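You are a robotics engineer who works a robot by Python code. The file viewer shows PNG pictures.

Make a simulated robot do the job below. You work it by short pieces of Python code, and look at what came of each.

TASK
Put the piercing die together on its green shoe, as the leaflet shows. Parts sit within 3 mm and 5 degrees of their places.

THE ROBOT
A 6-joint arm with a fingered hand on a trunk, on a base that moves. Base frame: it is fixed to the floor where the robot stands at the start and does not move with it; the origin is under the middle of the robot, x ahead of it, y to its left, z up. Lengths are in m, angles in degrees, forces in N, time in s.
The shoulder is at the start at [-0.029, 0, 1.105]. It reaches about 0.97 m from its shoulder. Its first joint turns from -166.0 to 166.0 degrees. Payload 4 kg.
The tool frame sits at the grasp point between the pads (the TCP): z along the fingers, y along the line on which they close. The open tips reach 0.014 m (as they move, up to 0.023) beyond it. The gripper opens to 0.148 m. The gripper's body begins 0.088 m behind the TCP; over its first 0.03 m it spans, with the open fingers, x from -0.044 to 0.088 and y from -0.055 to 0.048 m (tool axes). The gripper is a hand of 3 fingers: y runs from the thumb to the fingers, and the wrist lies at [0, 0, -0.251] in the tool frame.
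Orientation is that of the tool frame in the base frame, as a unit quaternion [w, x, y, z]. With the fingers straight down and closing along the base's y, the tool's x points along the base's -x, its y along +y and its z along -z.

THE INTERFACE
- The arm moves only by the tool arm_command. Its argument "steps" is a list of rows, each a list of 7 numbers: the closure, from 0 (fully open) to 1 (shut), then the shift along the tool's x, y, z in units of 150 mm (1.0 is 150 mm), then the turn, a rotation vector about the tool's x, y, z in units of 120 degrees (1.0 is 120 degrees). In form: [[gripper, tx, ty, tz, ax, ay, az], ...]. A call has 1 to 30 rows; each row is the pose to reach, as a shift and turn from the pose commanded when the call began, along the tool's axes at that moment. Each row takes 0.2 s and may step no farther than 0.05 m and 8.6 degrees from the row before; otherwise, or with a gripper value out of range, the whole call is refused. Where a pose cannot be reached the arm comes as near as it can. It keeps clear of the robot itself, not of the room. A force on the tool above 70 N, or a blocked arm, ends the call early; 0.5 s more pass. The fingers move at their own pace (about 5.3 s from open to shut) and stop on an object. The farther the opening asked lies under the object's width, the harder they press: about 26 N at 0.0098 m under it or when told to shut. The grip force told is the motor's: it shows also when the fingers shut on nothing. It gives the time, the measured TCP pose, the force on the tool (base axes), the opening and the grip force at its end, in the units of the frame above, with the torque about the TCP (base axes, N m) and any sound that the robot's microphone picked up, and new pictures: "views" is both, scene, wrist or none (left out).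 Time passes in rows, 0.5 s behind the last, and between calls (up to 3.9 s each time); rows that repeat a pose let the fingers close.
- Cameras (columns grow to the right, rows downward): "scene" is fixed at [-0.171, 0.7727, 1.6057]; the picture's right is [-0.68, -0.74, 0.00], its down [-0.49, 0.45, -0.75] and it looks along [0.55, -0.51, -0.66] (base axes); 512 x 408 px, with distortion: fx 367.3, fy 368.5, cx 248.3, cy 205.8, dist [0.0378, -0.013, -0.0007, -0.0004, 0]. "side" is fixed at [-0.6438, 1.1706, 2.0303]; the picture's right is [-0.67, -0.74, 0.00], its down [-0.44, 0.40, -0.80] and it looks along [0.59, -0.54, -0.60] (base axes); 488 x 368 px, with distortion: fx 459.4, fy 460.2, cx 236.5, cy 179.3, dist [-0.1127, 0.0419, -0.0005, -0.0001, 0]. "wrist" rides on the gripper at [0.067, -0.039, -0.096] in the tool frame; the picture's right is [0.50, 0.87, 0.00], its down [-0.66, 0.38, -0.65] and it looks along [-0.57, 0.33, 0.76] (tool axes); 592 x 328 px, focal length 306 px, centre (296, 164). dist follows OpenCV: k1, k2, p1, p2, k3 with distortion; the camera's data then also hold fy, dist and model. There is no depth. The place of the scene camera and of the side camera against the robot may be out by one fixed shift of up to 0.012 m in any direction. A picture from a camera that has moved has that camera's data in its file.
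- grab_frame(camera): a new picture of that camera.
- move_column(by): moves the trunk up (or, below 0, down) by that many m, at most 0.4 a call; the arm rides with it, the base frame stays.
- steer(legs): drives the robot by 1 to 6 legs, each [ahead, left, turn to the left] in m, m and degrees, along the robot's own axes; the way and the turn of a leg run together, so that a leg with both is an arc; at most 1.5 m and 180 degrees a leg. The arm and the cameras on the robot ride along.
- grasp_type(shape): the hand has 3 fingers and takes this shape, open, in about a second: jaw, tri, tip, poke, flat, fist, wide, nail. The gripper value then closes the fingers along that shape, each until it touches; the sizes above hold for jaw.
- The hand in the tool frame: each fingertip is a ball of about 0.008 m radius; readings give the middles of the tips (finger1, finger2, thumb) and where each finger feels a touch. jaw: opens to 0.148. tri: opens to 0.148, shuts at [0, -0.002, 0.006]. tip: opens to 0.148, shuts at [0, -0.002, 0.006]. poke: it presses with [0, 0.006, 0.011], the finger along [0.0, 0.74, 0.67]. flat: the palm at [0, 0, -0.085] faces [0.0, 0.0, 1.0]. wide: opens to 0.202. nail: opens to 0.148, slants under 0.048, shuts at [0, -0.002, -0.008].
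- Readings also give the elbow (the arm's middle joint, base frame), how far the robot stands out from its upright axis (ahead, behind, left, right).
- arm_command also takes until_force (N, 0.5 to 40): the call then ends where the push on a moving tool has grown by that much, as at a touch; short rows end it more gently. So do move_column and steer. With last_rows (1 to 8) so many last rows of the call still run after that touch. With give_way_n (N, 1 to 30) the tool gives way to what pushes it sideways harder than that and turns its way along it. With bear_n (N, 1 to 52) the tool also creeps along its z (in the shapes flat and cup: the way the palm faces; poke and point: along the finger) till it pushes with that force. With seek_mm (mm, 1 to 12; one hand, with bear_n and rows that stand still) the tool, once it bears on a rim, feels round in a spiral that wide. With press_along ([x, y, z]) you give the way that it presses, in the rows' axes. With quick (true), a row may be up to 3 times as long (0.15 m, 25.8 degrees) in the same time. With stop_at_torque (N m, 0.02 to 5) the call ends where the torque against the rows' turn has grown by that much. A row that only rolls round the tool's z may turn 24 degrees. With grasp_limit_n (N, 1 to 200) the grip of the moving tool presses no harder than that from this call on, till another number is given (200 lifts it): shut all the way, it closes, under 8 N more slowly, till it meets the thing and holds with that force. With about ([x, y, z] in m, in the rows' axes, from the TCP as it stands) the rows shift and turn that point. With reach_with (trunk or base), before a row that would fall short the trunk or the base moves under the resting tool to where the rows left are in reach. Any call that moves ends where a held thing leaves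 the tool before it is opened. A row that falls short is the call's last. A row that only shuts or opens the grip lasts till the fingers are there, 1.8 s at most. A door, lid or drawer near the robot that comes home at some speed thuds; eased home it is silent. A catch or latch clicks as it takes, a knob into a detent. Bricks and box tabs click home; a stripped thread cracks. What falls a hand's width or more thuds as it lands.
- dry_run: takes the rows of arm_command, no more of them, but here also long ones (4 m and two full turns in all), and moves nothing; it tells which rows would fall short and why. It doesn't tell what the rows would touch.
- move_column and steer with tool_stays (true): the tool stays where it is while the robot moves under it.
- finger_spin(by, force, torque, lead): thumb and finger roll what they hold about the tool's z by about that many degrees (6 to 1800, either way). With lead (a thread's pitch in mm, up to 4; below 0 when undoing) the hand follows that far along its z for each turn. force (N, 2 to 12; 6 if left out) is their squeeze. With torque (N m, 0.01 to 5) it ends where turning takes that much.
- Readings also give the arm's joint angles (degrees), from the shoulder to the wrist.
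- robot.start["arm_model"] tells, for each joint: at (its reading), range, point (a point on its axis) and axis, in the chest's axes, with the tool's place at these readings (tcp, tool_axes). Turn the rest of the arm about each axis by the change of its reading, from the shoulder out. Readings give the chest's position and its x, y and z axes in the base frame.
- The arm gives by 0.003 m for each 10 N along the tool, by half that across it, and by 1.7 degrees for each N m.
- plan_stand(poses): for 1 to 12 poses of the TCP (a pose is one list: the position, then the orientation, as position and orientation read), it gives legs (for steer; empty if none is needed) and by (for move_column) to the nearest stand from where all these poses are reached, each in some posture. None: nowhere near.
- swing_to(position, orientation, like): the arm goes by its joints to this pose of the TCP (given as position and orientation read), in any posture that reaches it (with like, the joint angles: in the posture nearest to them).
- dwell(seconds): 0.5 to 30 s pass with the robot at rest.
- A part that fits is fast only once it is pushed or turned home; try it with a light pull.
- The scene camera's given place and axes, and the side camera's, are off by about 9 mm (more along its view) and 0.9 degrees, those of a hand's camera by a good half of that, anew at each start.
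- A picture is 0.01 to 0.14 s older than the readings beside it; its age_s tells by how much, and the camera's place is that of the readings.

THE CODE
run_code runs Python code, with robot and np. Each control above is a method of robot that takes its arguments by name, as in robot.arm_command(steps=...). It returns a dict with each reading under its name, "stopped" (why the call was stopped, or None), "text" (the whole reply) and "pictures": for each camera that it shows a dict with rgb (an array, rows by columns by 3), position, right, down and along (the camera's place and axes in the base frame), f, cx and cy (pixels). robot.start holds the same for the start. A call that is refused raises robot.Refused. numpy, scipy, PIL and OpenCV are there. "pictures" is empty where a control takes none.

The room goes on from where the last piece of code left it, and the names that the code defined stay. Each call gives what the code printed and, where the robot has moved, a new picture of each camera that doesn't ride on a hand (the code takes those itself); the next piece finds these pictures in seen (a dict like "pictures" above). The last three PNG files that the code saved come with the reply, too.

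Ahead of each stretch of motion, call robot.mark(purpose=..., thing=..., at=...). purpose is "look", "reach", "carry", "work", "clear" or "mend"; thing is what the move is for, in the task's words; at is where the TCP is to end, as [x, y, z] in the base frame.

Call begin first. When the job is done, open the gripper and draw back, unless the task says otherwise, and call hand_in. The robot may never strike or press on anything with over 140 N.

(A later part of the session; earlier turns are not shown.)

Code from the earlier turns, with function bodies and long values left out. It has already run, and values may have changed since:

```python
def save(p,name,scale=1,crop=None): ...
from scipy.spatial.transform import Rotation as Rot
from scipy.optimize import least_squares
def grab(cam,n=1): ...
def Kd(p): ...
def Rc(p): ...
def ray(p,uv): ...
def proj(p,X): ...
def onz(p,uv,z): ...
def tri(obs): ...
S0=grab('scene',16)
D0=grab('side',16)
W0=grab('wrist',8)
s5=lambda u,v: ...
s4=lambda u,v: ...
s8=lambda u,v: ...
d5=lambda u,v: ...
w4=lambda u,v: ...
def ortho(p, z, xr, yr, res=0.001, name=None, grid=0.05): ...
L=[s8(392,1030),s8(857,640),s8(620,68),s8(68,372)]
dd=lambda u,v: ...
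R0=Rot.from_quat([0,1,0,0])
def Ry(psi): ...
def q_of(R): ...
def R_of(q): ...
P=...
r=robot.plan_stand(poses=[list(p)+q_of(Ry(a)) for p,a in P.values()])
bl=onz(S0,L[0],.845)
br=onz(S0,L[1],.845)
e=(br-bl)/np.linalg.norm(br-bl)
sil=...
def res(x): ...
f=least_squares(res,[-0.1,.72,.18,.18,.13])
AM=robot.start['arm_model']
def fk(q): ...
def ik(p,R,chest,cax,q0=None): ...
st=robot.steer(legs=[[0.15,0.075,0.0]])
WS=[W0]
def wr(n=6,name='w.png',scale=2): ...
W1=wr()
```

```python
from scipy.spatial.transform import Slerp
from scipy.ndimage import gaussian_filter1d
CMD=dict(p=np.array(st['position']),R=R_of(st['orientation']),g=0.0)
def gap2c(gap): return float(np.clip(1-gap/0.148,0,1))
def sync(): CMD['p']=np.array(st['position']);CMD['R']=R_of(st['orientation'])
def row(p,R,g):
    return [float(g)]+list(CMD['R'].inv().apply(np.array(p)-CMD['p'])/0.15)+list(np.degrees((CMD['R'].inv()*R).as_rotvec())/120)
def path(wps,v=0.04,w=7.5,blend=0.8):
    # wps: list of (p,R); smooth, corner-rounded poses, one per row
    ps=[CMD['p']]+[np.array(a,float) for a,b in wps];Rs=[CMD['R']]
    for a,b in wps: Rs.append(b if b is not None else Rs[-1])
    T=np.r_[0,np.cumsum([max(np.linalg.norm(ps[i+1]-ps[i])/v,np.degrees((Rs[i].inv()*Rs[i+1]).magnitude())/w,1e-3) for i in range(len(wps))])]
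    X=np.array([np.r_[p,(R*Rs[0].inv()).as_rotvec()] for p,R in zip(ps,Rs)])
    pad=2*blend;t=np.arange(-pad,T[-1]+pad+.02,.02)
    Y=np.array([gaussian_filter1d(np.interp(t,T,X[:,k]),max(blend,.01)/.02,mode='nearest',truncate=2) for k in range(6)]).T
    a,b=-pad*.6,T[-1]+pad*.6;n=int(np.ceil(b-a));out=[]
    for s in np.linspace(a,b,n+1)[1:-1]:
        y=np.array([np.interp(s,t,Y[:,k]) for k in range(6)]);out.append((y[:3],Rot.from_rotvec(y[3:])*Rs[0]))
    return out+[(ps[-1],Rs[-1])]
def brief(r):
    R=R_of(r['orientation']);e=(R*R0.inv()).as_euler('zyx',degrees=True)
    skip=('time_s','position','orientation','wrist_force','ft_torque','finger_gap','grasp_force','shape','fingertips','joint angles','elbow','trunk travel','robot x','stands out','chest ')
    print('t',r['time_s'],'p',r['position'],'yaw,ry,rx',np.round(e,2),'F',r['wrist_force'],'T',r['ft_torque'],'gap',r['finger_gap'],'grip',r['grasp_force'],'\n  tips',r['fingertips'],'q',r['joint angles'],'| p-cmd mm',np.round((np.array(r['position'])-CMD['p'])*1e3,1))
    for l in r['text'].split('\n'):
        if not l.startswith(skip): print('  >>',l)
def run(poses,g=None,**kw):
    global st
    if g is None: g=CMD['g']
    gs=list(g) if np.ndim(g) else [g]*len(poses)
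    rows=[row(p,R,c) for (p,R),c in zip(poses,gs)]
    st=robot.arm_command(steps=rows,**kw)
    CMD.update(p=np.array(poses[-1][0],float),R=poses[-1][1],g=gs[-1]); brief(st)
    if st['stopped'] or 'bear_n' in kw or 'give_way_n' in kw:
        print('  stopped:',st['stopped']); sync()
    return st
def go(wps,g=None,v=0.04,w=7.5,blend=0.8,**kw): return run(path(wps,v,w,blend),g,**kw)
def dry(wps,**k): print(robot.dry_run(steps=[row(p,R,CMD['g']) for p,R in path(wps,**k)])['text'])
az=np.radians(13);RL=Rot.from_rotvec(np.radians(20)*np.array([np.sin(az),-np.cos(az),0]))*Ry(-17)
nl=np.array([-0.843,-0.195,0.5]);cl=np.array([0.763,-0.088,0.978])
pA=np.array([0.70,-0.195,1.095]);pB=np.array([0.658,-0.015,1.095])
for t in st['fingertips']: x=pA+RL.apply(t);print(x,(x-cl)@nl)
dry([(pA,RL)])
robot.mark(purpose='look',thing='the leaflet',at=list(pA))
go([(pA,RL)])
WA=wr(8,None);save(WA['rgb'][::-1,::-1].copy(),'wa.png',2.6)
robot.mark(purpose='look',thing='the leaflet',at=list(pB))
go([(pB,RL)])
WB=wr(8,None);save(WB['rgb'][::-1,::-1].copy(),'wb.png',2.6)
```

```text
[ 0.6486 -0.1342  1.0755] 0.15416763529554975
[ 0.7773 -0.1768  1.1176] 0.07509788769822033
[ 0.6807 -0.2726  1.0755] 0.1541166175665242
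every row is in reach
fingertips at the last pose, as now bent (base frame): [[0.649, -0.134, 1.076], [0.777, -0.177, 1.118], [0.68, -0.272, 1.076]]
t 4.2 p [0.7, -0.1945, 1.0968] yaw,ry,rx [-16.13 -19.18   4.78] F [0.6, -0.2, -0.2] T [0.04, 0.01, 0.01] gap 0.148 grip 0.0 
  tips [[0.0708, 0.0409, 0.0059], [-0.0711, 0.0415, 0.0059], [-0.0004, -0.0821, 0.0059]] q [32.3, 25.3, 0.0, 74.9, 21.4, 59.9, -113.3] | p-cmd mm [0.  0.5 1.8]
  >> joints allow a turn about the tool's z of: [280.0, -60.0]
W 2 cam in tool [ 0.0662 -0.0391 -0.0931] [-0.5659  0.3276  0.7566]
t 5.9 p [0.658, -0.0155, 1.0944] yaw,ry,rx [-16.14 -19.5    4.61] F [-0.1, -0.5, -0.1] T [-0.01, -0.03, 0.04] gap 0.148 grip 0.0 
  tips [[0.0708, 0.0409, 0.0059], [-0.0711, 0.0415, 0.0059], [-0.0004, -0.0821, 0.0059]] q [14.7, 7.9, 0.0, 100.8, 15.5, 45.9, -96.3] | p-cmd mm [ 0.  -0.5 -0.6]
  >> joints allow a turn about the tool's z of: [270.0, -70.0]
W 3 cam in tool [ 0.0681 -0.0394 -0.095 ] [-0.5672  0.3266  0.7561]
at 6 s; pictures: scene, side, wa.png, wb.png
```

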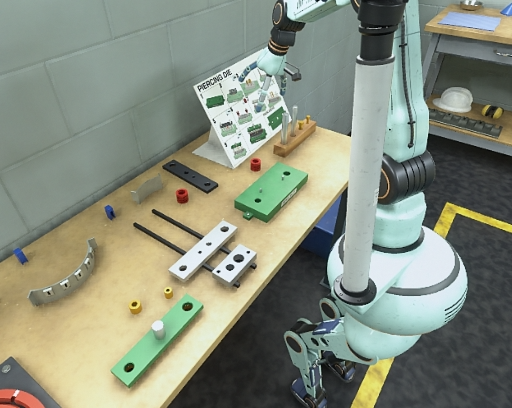

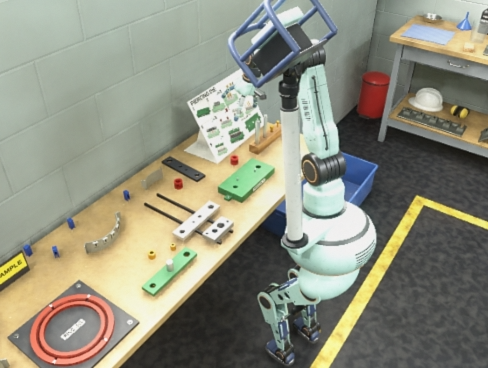

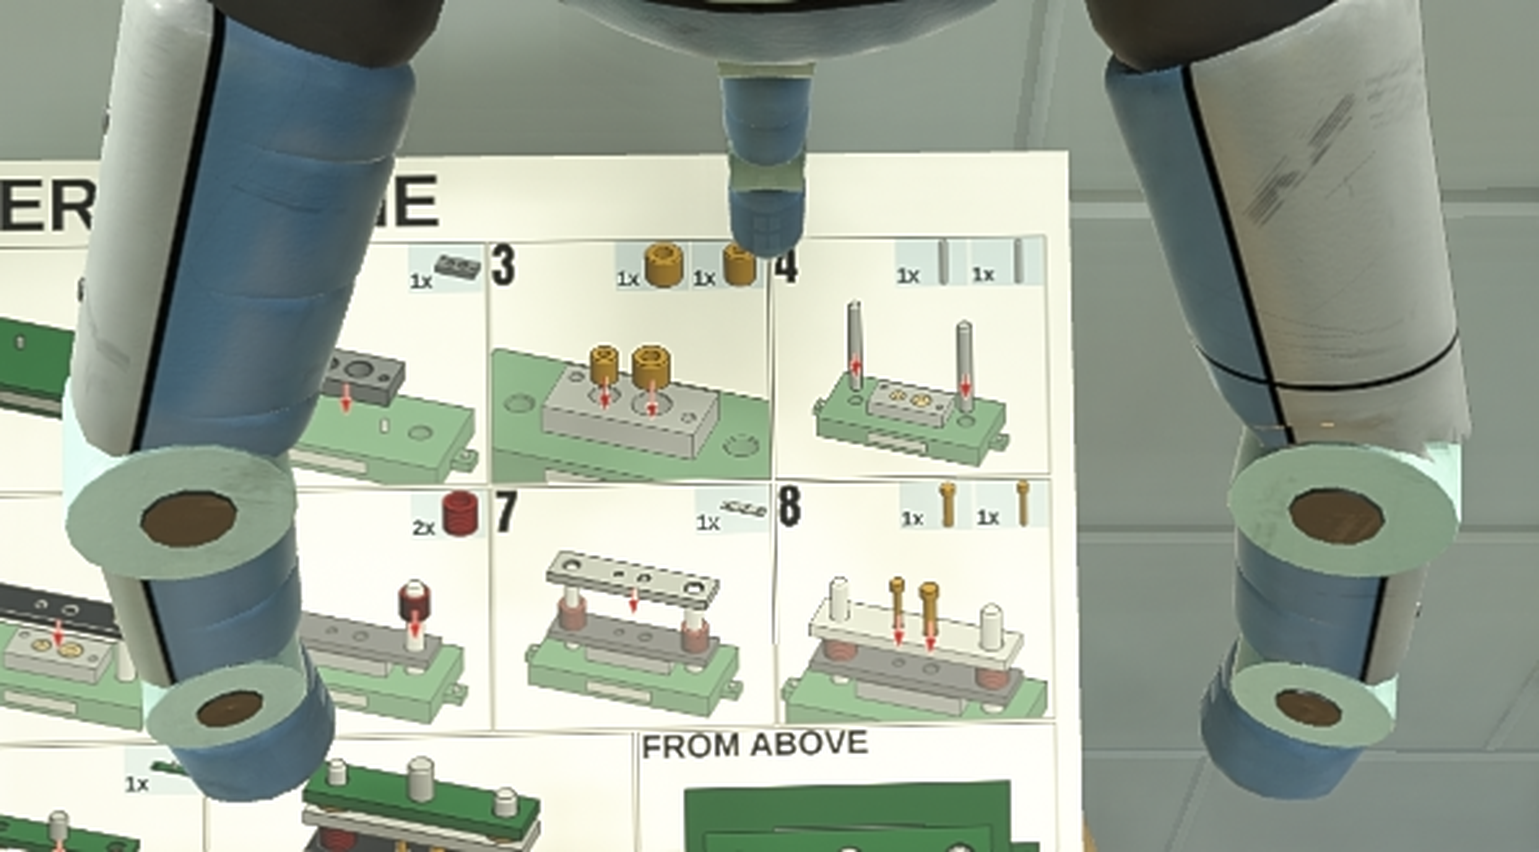

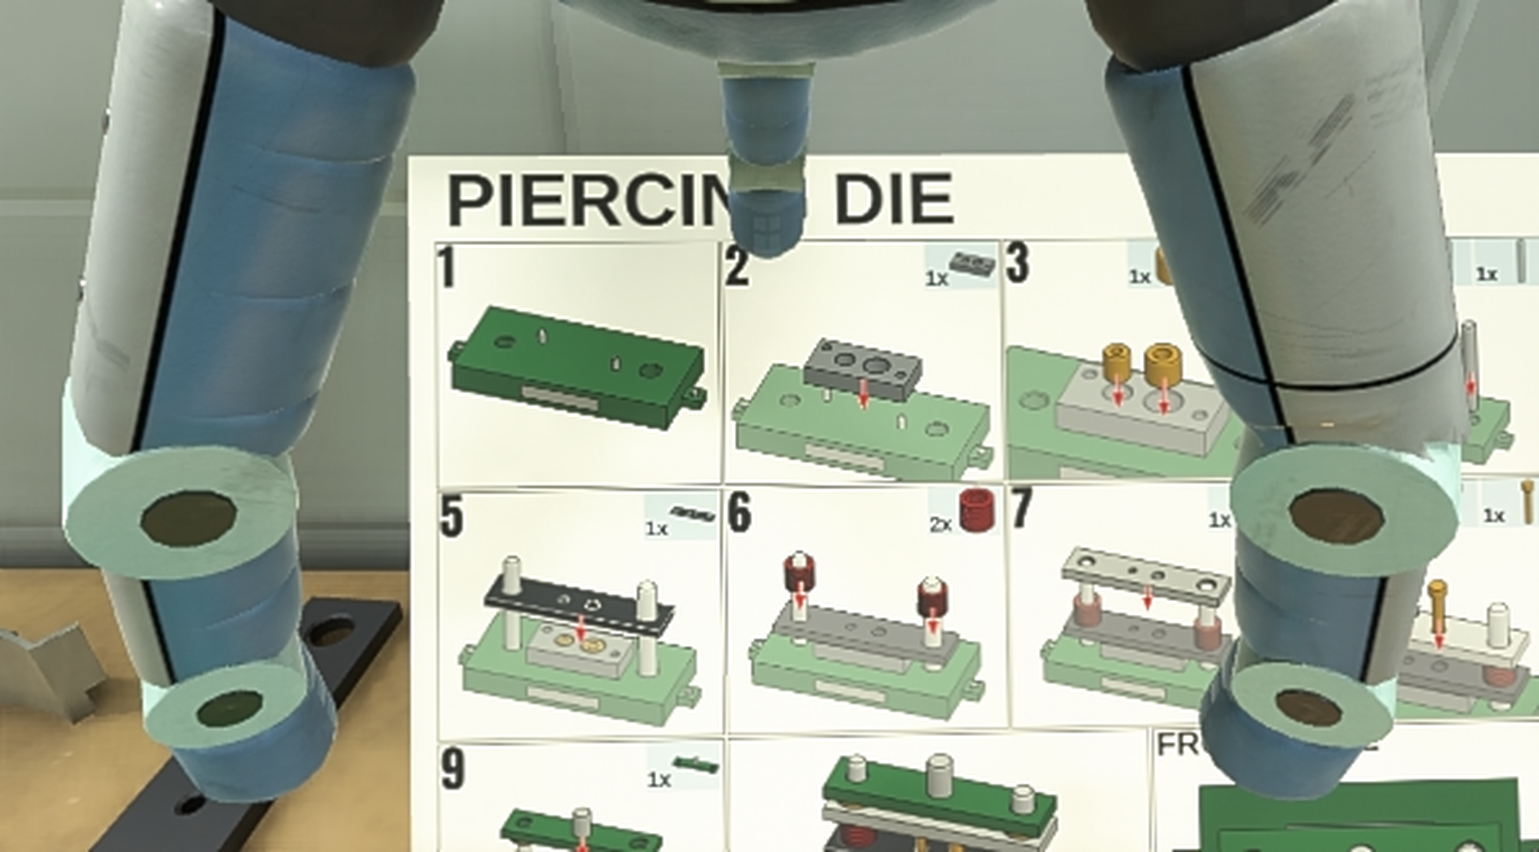

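```python
a=WA['rgb'][::-1,::-1].copy();b=WB['rgb'][::-1,::-1].copy()
save(a,'wa.png',6,(180,85,415,285));save(b,'wb.png',5,(160,100,480,328))
for i in range(3):
    p=robot.grab_frame(camera='wrist')['pictures']['wrist'];print(p['position'],p['along'],p['right'],p['age_s'])
WA['cp']=pA;WA['cR']=RL;WB['cp']=pB;WB['cR']=RL
for w in WS: print(w['position'],w['tp'],w['tR'].inv().apply(Rc(w)).ravel())
save(W1['rgb'][::-1,::-1].copy(),'w.png',6,(230,60,480,220))
```

```text
[ 0.5543 -0.0395  1.1567] [ 0.8516  0.1957 -0.4863] [-0.224   0.9746  0.    ] 0.074
[ 0.5543 -0.0395  1.1567] [ 0.8516  0.1957 -0.4863] [-0.224   0.9746  0.    ] 0.074
[ 0.5543 -0.0395  1.1567] [ 0.8516  0.1957 -0.4863] [-0.224   0.9746  0.    ] 0.074
[ 0.2347 -0.2111  1.1668] [ 0.3    -0.1712  1.0705] [ 0.5017  0.8651 -0.0009 -0.6541  0.3786 -0.6548 -0.5661  0.3291  0.7557]
[ 0.3854 -0.1363  1.1673] [ 0.4499 -0.0975  1.0707] [ 0.4983  0.867   0.0012 -0.6557  0.3777 -0.6538 -0.5673  0.325   0.7567]
[ 0.5991 -0.2189  1.1584] [ 0.7    -0.1945  1.0968] [ 0.5014  0.8652  0.0004 -0.6546  0.3797 -0.6538 -0.5659  0.3276  0.7566]
[ 0.5543 -0.0395  1.1567] [ 0.658  -0.0155  1.0944] [ 0.498   0.8672 -0.001  -0.656   0.376  -0.6544 -0.5672  0.3266  0.7561]
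at 6 s; pictures: wa.png, wb.png, w.png
```

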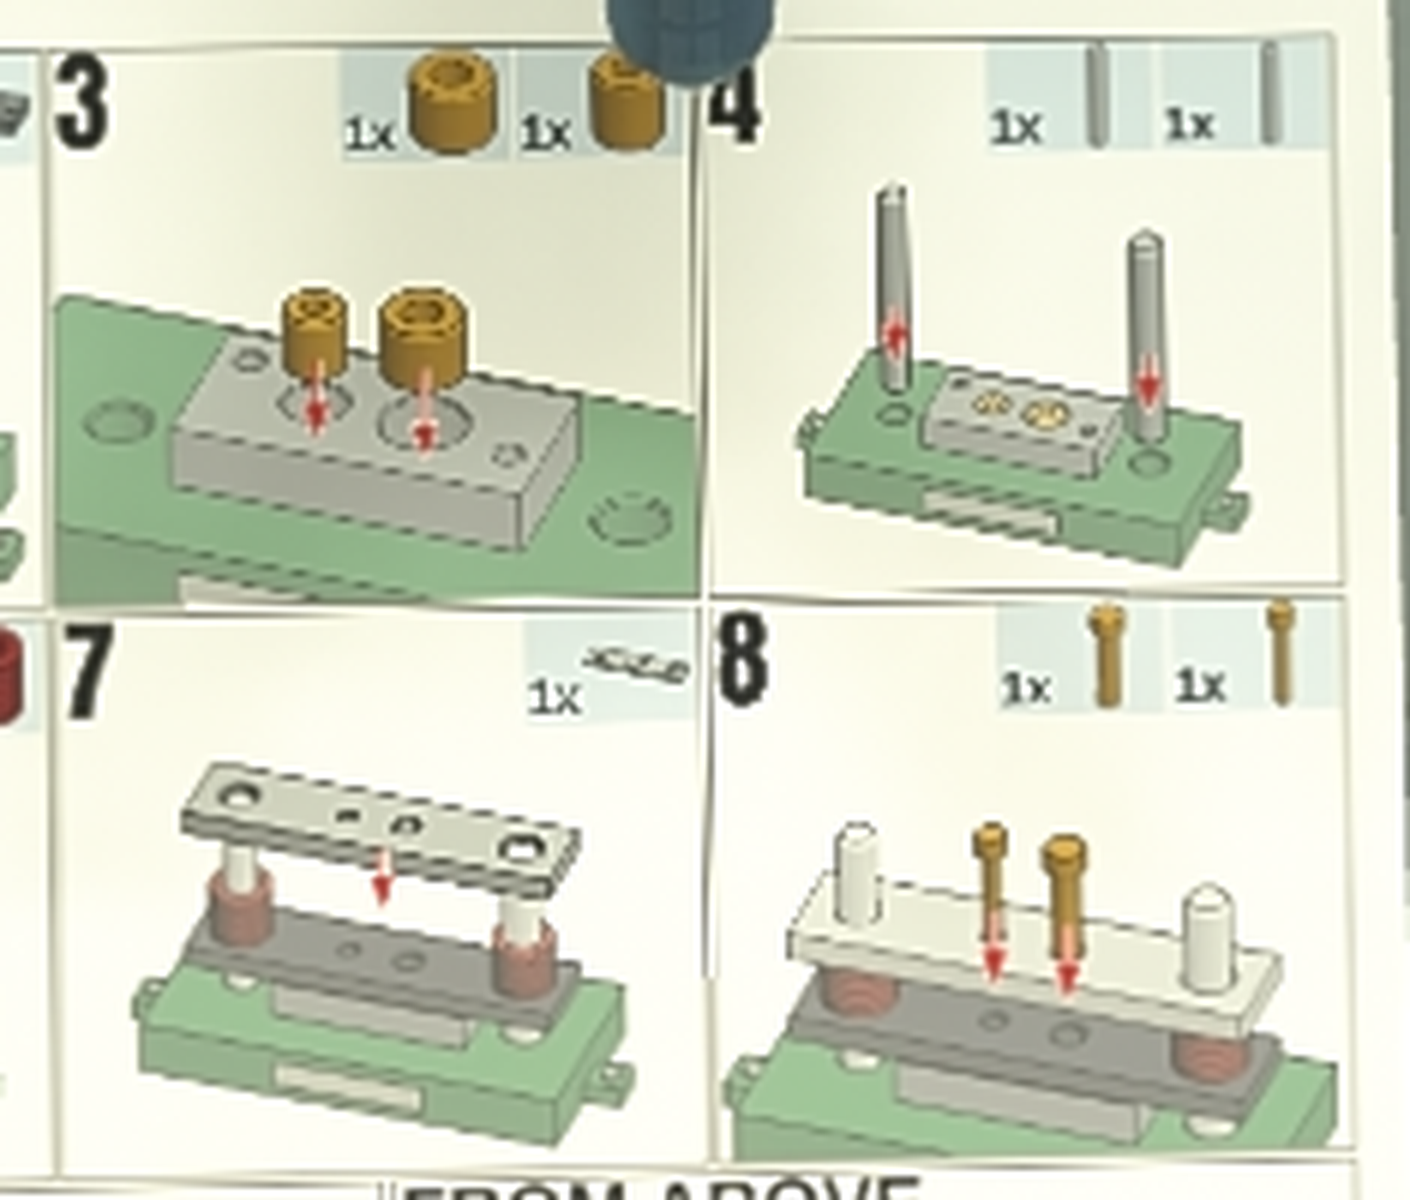

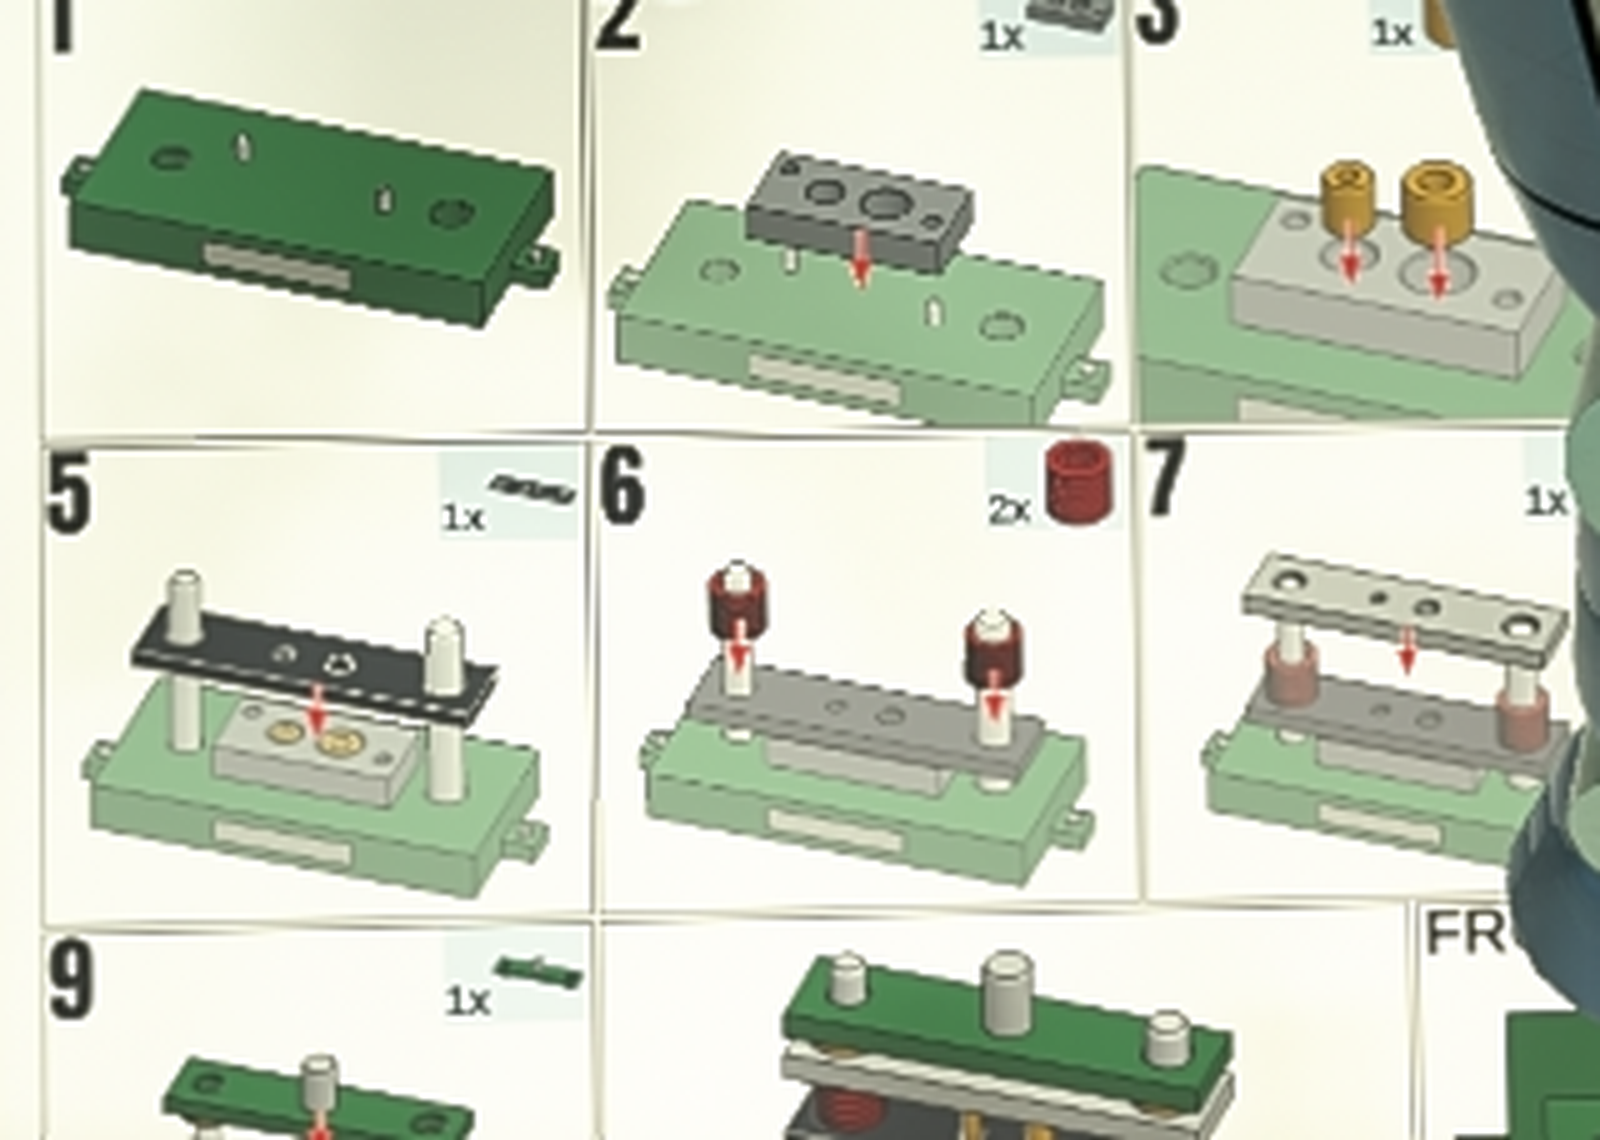

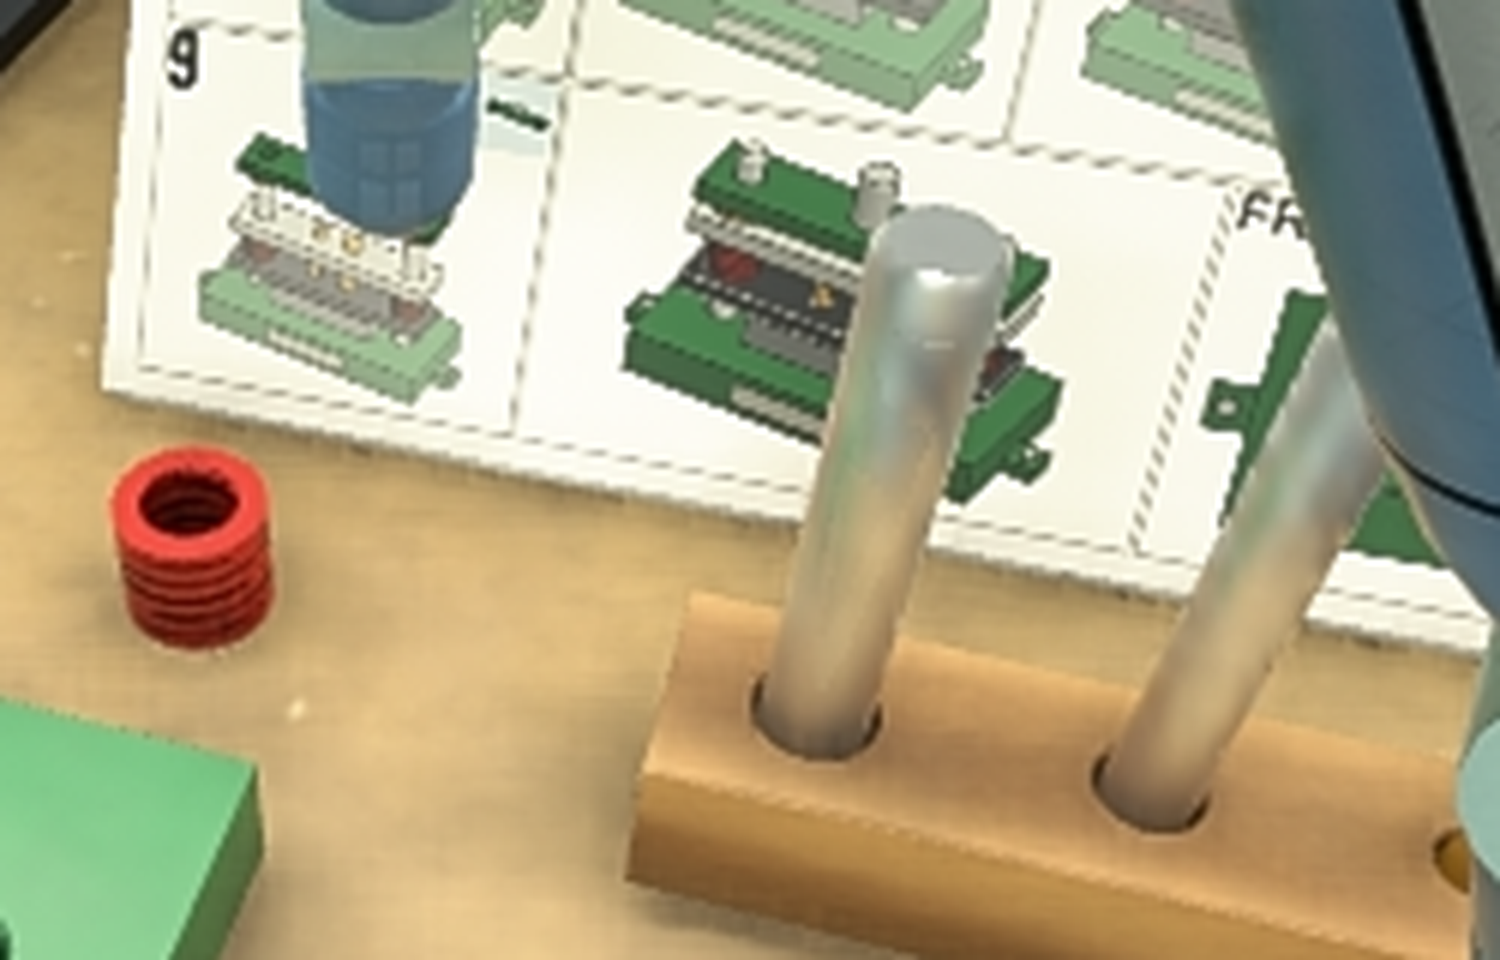

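```python
_wr=wr
def wr(n=6,name='w.png',scale=2.5):
    p=_wr(n,None);p['cp']=CMD['p'].copy();p['cR']=CMD['R']
    if name: save(p,name,scale)
    return p
PSI=-78.5
robot.mark(purpose='reach',thing='die block',at=[0.305,0.39,0.96])
go([([0.425,0.136,1.0],Ry(PSI))])
W4=wr(name='wa.png')
go([([0.305,0.39,0.96],Ry(PSI))])
W5=wr(name='wb.png')
```

```text
t 8.5 p [0.4258, 0.1363, 0.9998] yaw,ry,rx [-78.72   0.02   0.16] F [0.2, -0.2, 0.0] T [-0.02, -0.01, -0.03] gap 0.148 grip 0.1 
  tips [[0.0708, 0.0409, 0.0059], [-0.0711, 0.0415, 0.0059], [-0.0004, -0.0821, 0.0059]] q [-12.4, -6.9, 0.0, 135.3, -2.6, 43.1, 2.9] | p-cmd mm [ 0.8  0.3 -0.2]
  >> joints allow a turn about the tool's z of: [170.0, -170.0]
W 4 cam in tool [ 0.0658 -0.0374 -0.0968] [-0.567   0.3267  0.7561]
t 10.7 p [0.3197, 0.3633, 0.9641] yaw,ry,rx [-78.55   0.07  -0.09] F [-0.1, -0.7, 0.2] T [-0.04, 0.0, 0.02] gap 0.148 grip 0.1 
  tips [[0.0708, 0.0409, 0.0059], [-0.0711, 0.0415, 0.0059], [-0.0004, -0.0821, 0.0059]] q [-58.2, 6.5, 0.0, 131.2, -11.9, 38.4, 55.9] | p-cmd mm [ 14.7 -26.7   4.1]
  >> out of reach, approached as far as the arm can: row 9 (row 9: the arm would meet the robot's body; short by 0.019 m and 0.0 degrees)
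  >> joints allow a turn about the tool's z of: [110.0, -220.0]
W 5 cam in tool [ 0.0673 -0.0384 -0.0956] [-0.5659  0.3282  0.7563]
at 11 s; pictures: scene, side, wa.png, wb.png
```

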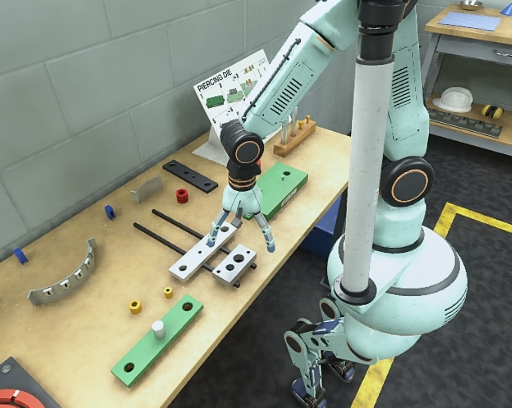

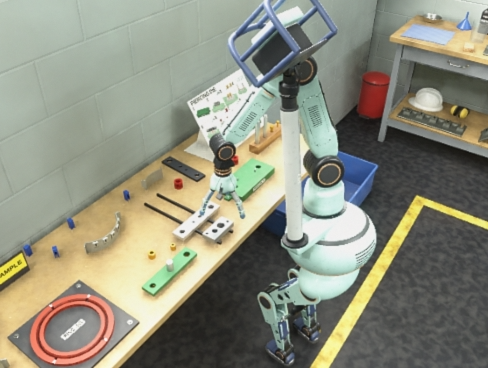

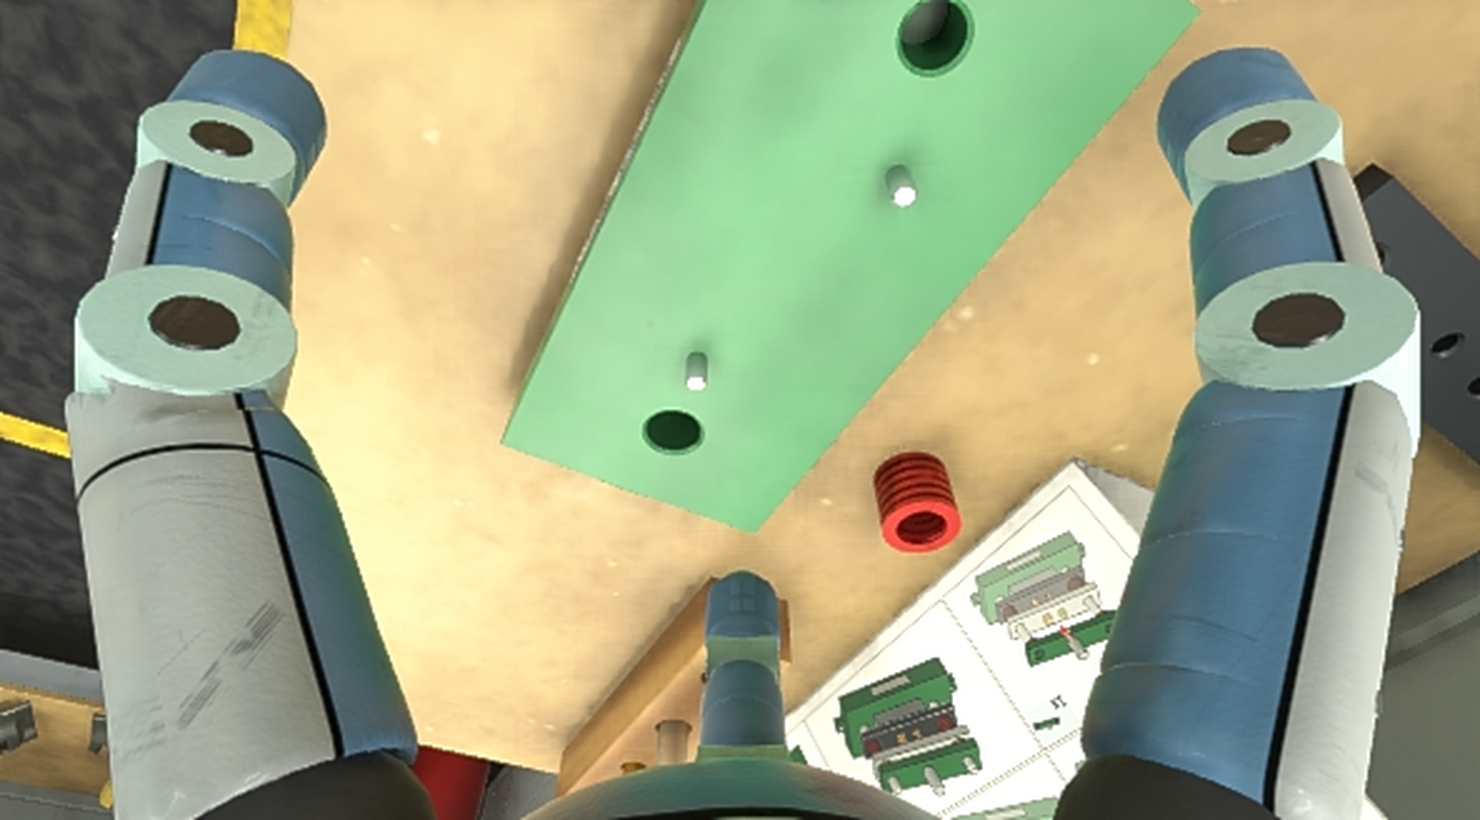

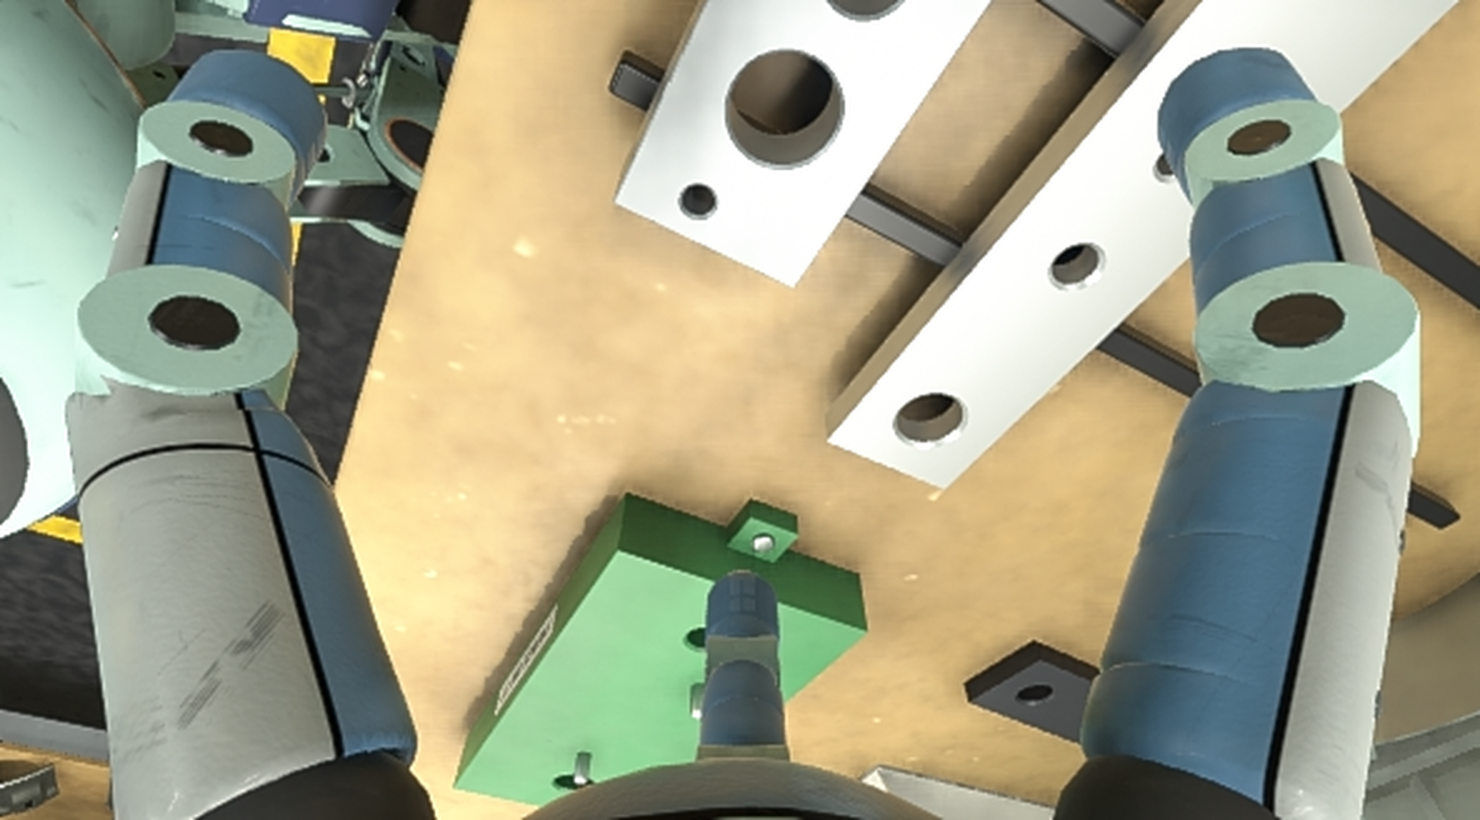

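```python
sync(); W5['cp']=None
dry([([0.305,0.39,0.88],Ry(PSI))],v=0.015)
w25=lambda u,v:(u/2.5,v/2.5); w2=lambda u,v:(u/2,v/2)
pts={
'holeR':[(W0,w4(903,267)),(W1,w2(743,215)),(W4,w25(674,431))],
'holeL':[(W0,w4(1300,351)),(W4,w25(935,35))],
'fr':[(W0,w4(865,131)),(W1,w2(724,90)),(W4,w25(501,441)),(W5,w25(454,789))],
'br':[(W0,w4(752,343)),(W1,w2(639,280)),(W4,w25(756,534))],
'bl':[(W4,w25(1201,10)),(W5,w25(868,630))],
'dR':[(W0,w4(1015,304)),(W1,w2(817,235)),(W4,w25(696,384)),(W5,w25(582,782))],
'dL':[(W0,w4(1205,386)),(W1,w2(936,306)),(W4,w25(904,196))],
'spring1':[(W0,w4(792,452)),(W1,w2(661,367)),(W4,w25(921,526))],
'strip_near':[(W0,w4(1072,547)),(W1,w2(828,452)),(W5,w25(1034,693))],
'ppR':[(W1,w2(1163,346)),(W5,w25(930,419))],
}
for k,o in pts.items():
    X,e=tri(o); print(k,X,np.round(e,1).tolist())
for k,uv in dict(c1=(616,202),c2=(794,288),big=(785,108),dow=(698,201),p1=(828,441),p2=(941,490),pR=(930,419),pb=(1077,266)).items(): print(k,onz(W5,w25(*uv),0.88))
save(W4,'wa.png',8,(240,0,410,190));save(W5,'wb.png',6,(230,0,460,200))
```

```text
would fall short: row 2, 3, 4, 5, 6, 7, 8 (row 2: the arm would meet the robot's body; short by 0.013 m and 0.0 degrees; another posture of the arm reaches the last pose; with reach_with the robot looks for a place from which the rows are in reach)
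fingertips at the last pose, as now bent (base frame): [[0.33, 0.469, 0.874], [0.358, 0.33, 0.874], [0.224, 0.375, 0.874]]
holeR [0.4926 0.0219 0.871 ] [[-0.5, 0.6], [0.6, -1.2], [0.5, -0.0]]
holeL [0.4543 0.1846 0.8717] [[-0.4, 0.4], [-0.6, -1.4]]
fr [ 0.4445 -0.0286  0.8697] [[-0.6, 0.2], [0.7, -0.8], [1.6, -0.4], [-0.9, 0.4]]
br [ 0.5586 -0.003   0.8712] [[-0.9, 0.7], [0.9, -0.8], [0.1, -0.4]]
bl [0.5075 0.2366 0.8662] [[0.7, 0.2], [-0.4, -0.2]]
dR [0.4775 0.0572 0.8844] [[-1.1, 0.6], [0.7, -1.1], [2.0, -1.5], [-1.2, 0.8]]
dL [0.4781 0.1513 0.8857] [[-0.7, 0.7], [0.8, -1.3], [0.7, -0.3]]
spring1 [0.6115 0.0494 0.8718] [[-0.9, 0.1], [1.2, -0.7], [0.6, 0.5]]
strip_near [0.6414 0.2387 0.8492] [[-0.6, 0.2], [0.7, -0.7], [0.5, 0.3]]
ppR [0.4338 0.3344 0.8633] [[0.1, -0.6], [0.7, 0.5]]
c1 [0.3026 0.3365 0.88  ]
c2 [0.3536 0.348  0.88  ]
big [0.3184 0.3815 0.88  ]
dow [0.3179 0.3503 0.88  ]
p1 [0.4017 0.314  0.88  ]
p2 [0.4472 0.3234 0.88  ]
pR [0.419  0.3418 0.88  ]
pb [0.4057 0.4029 0.88  ]
at 11 s; pictures: scene, side, wa.png, wb.png
```

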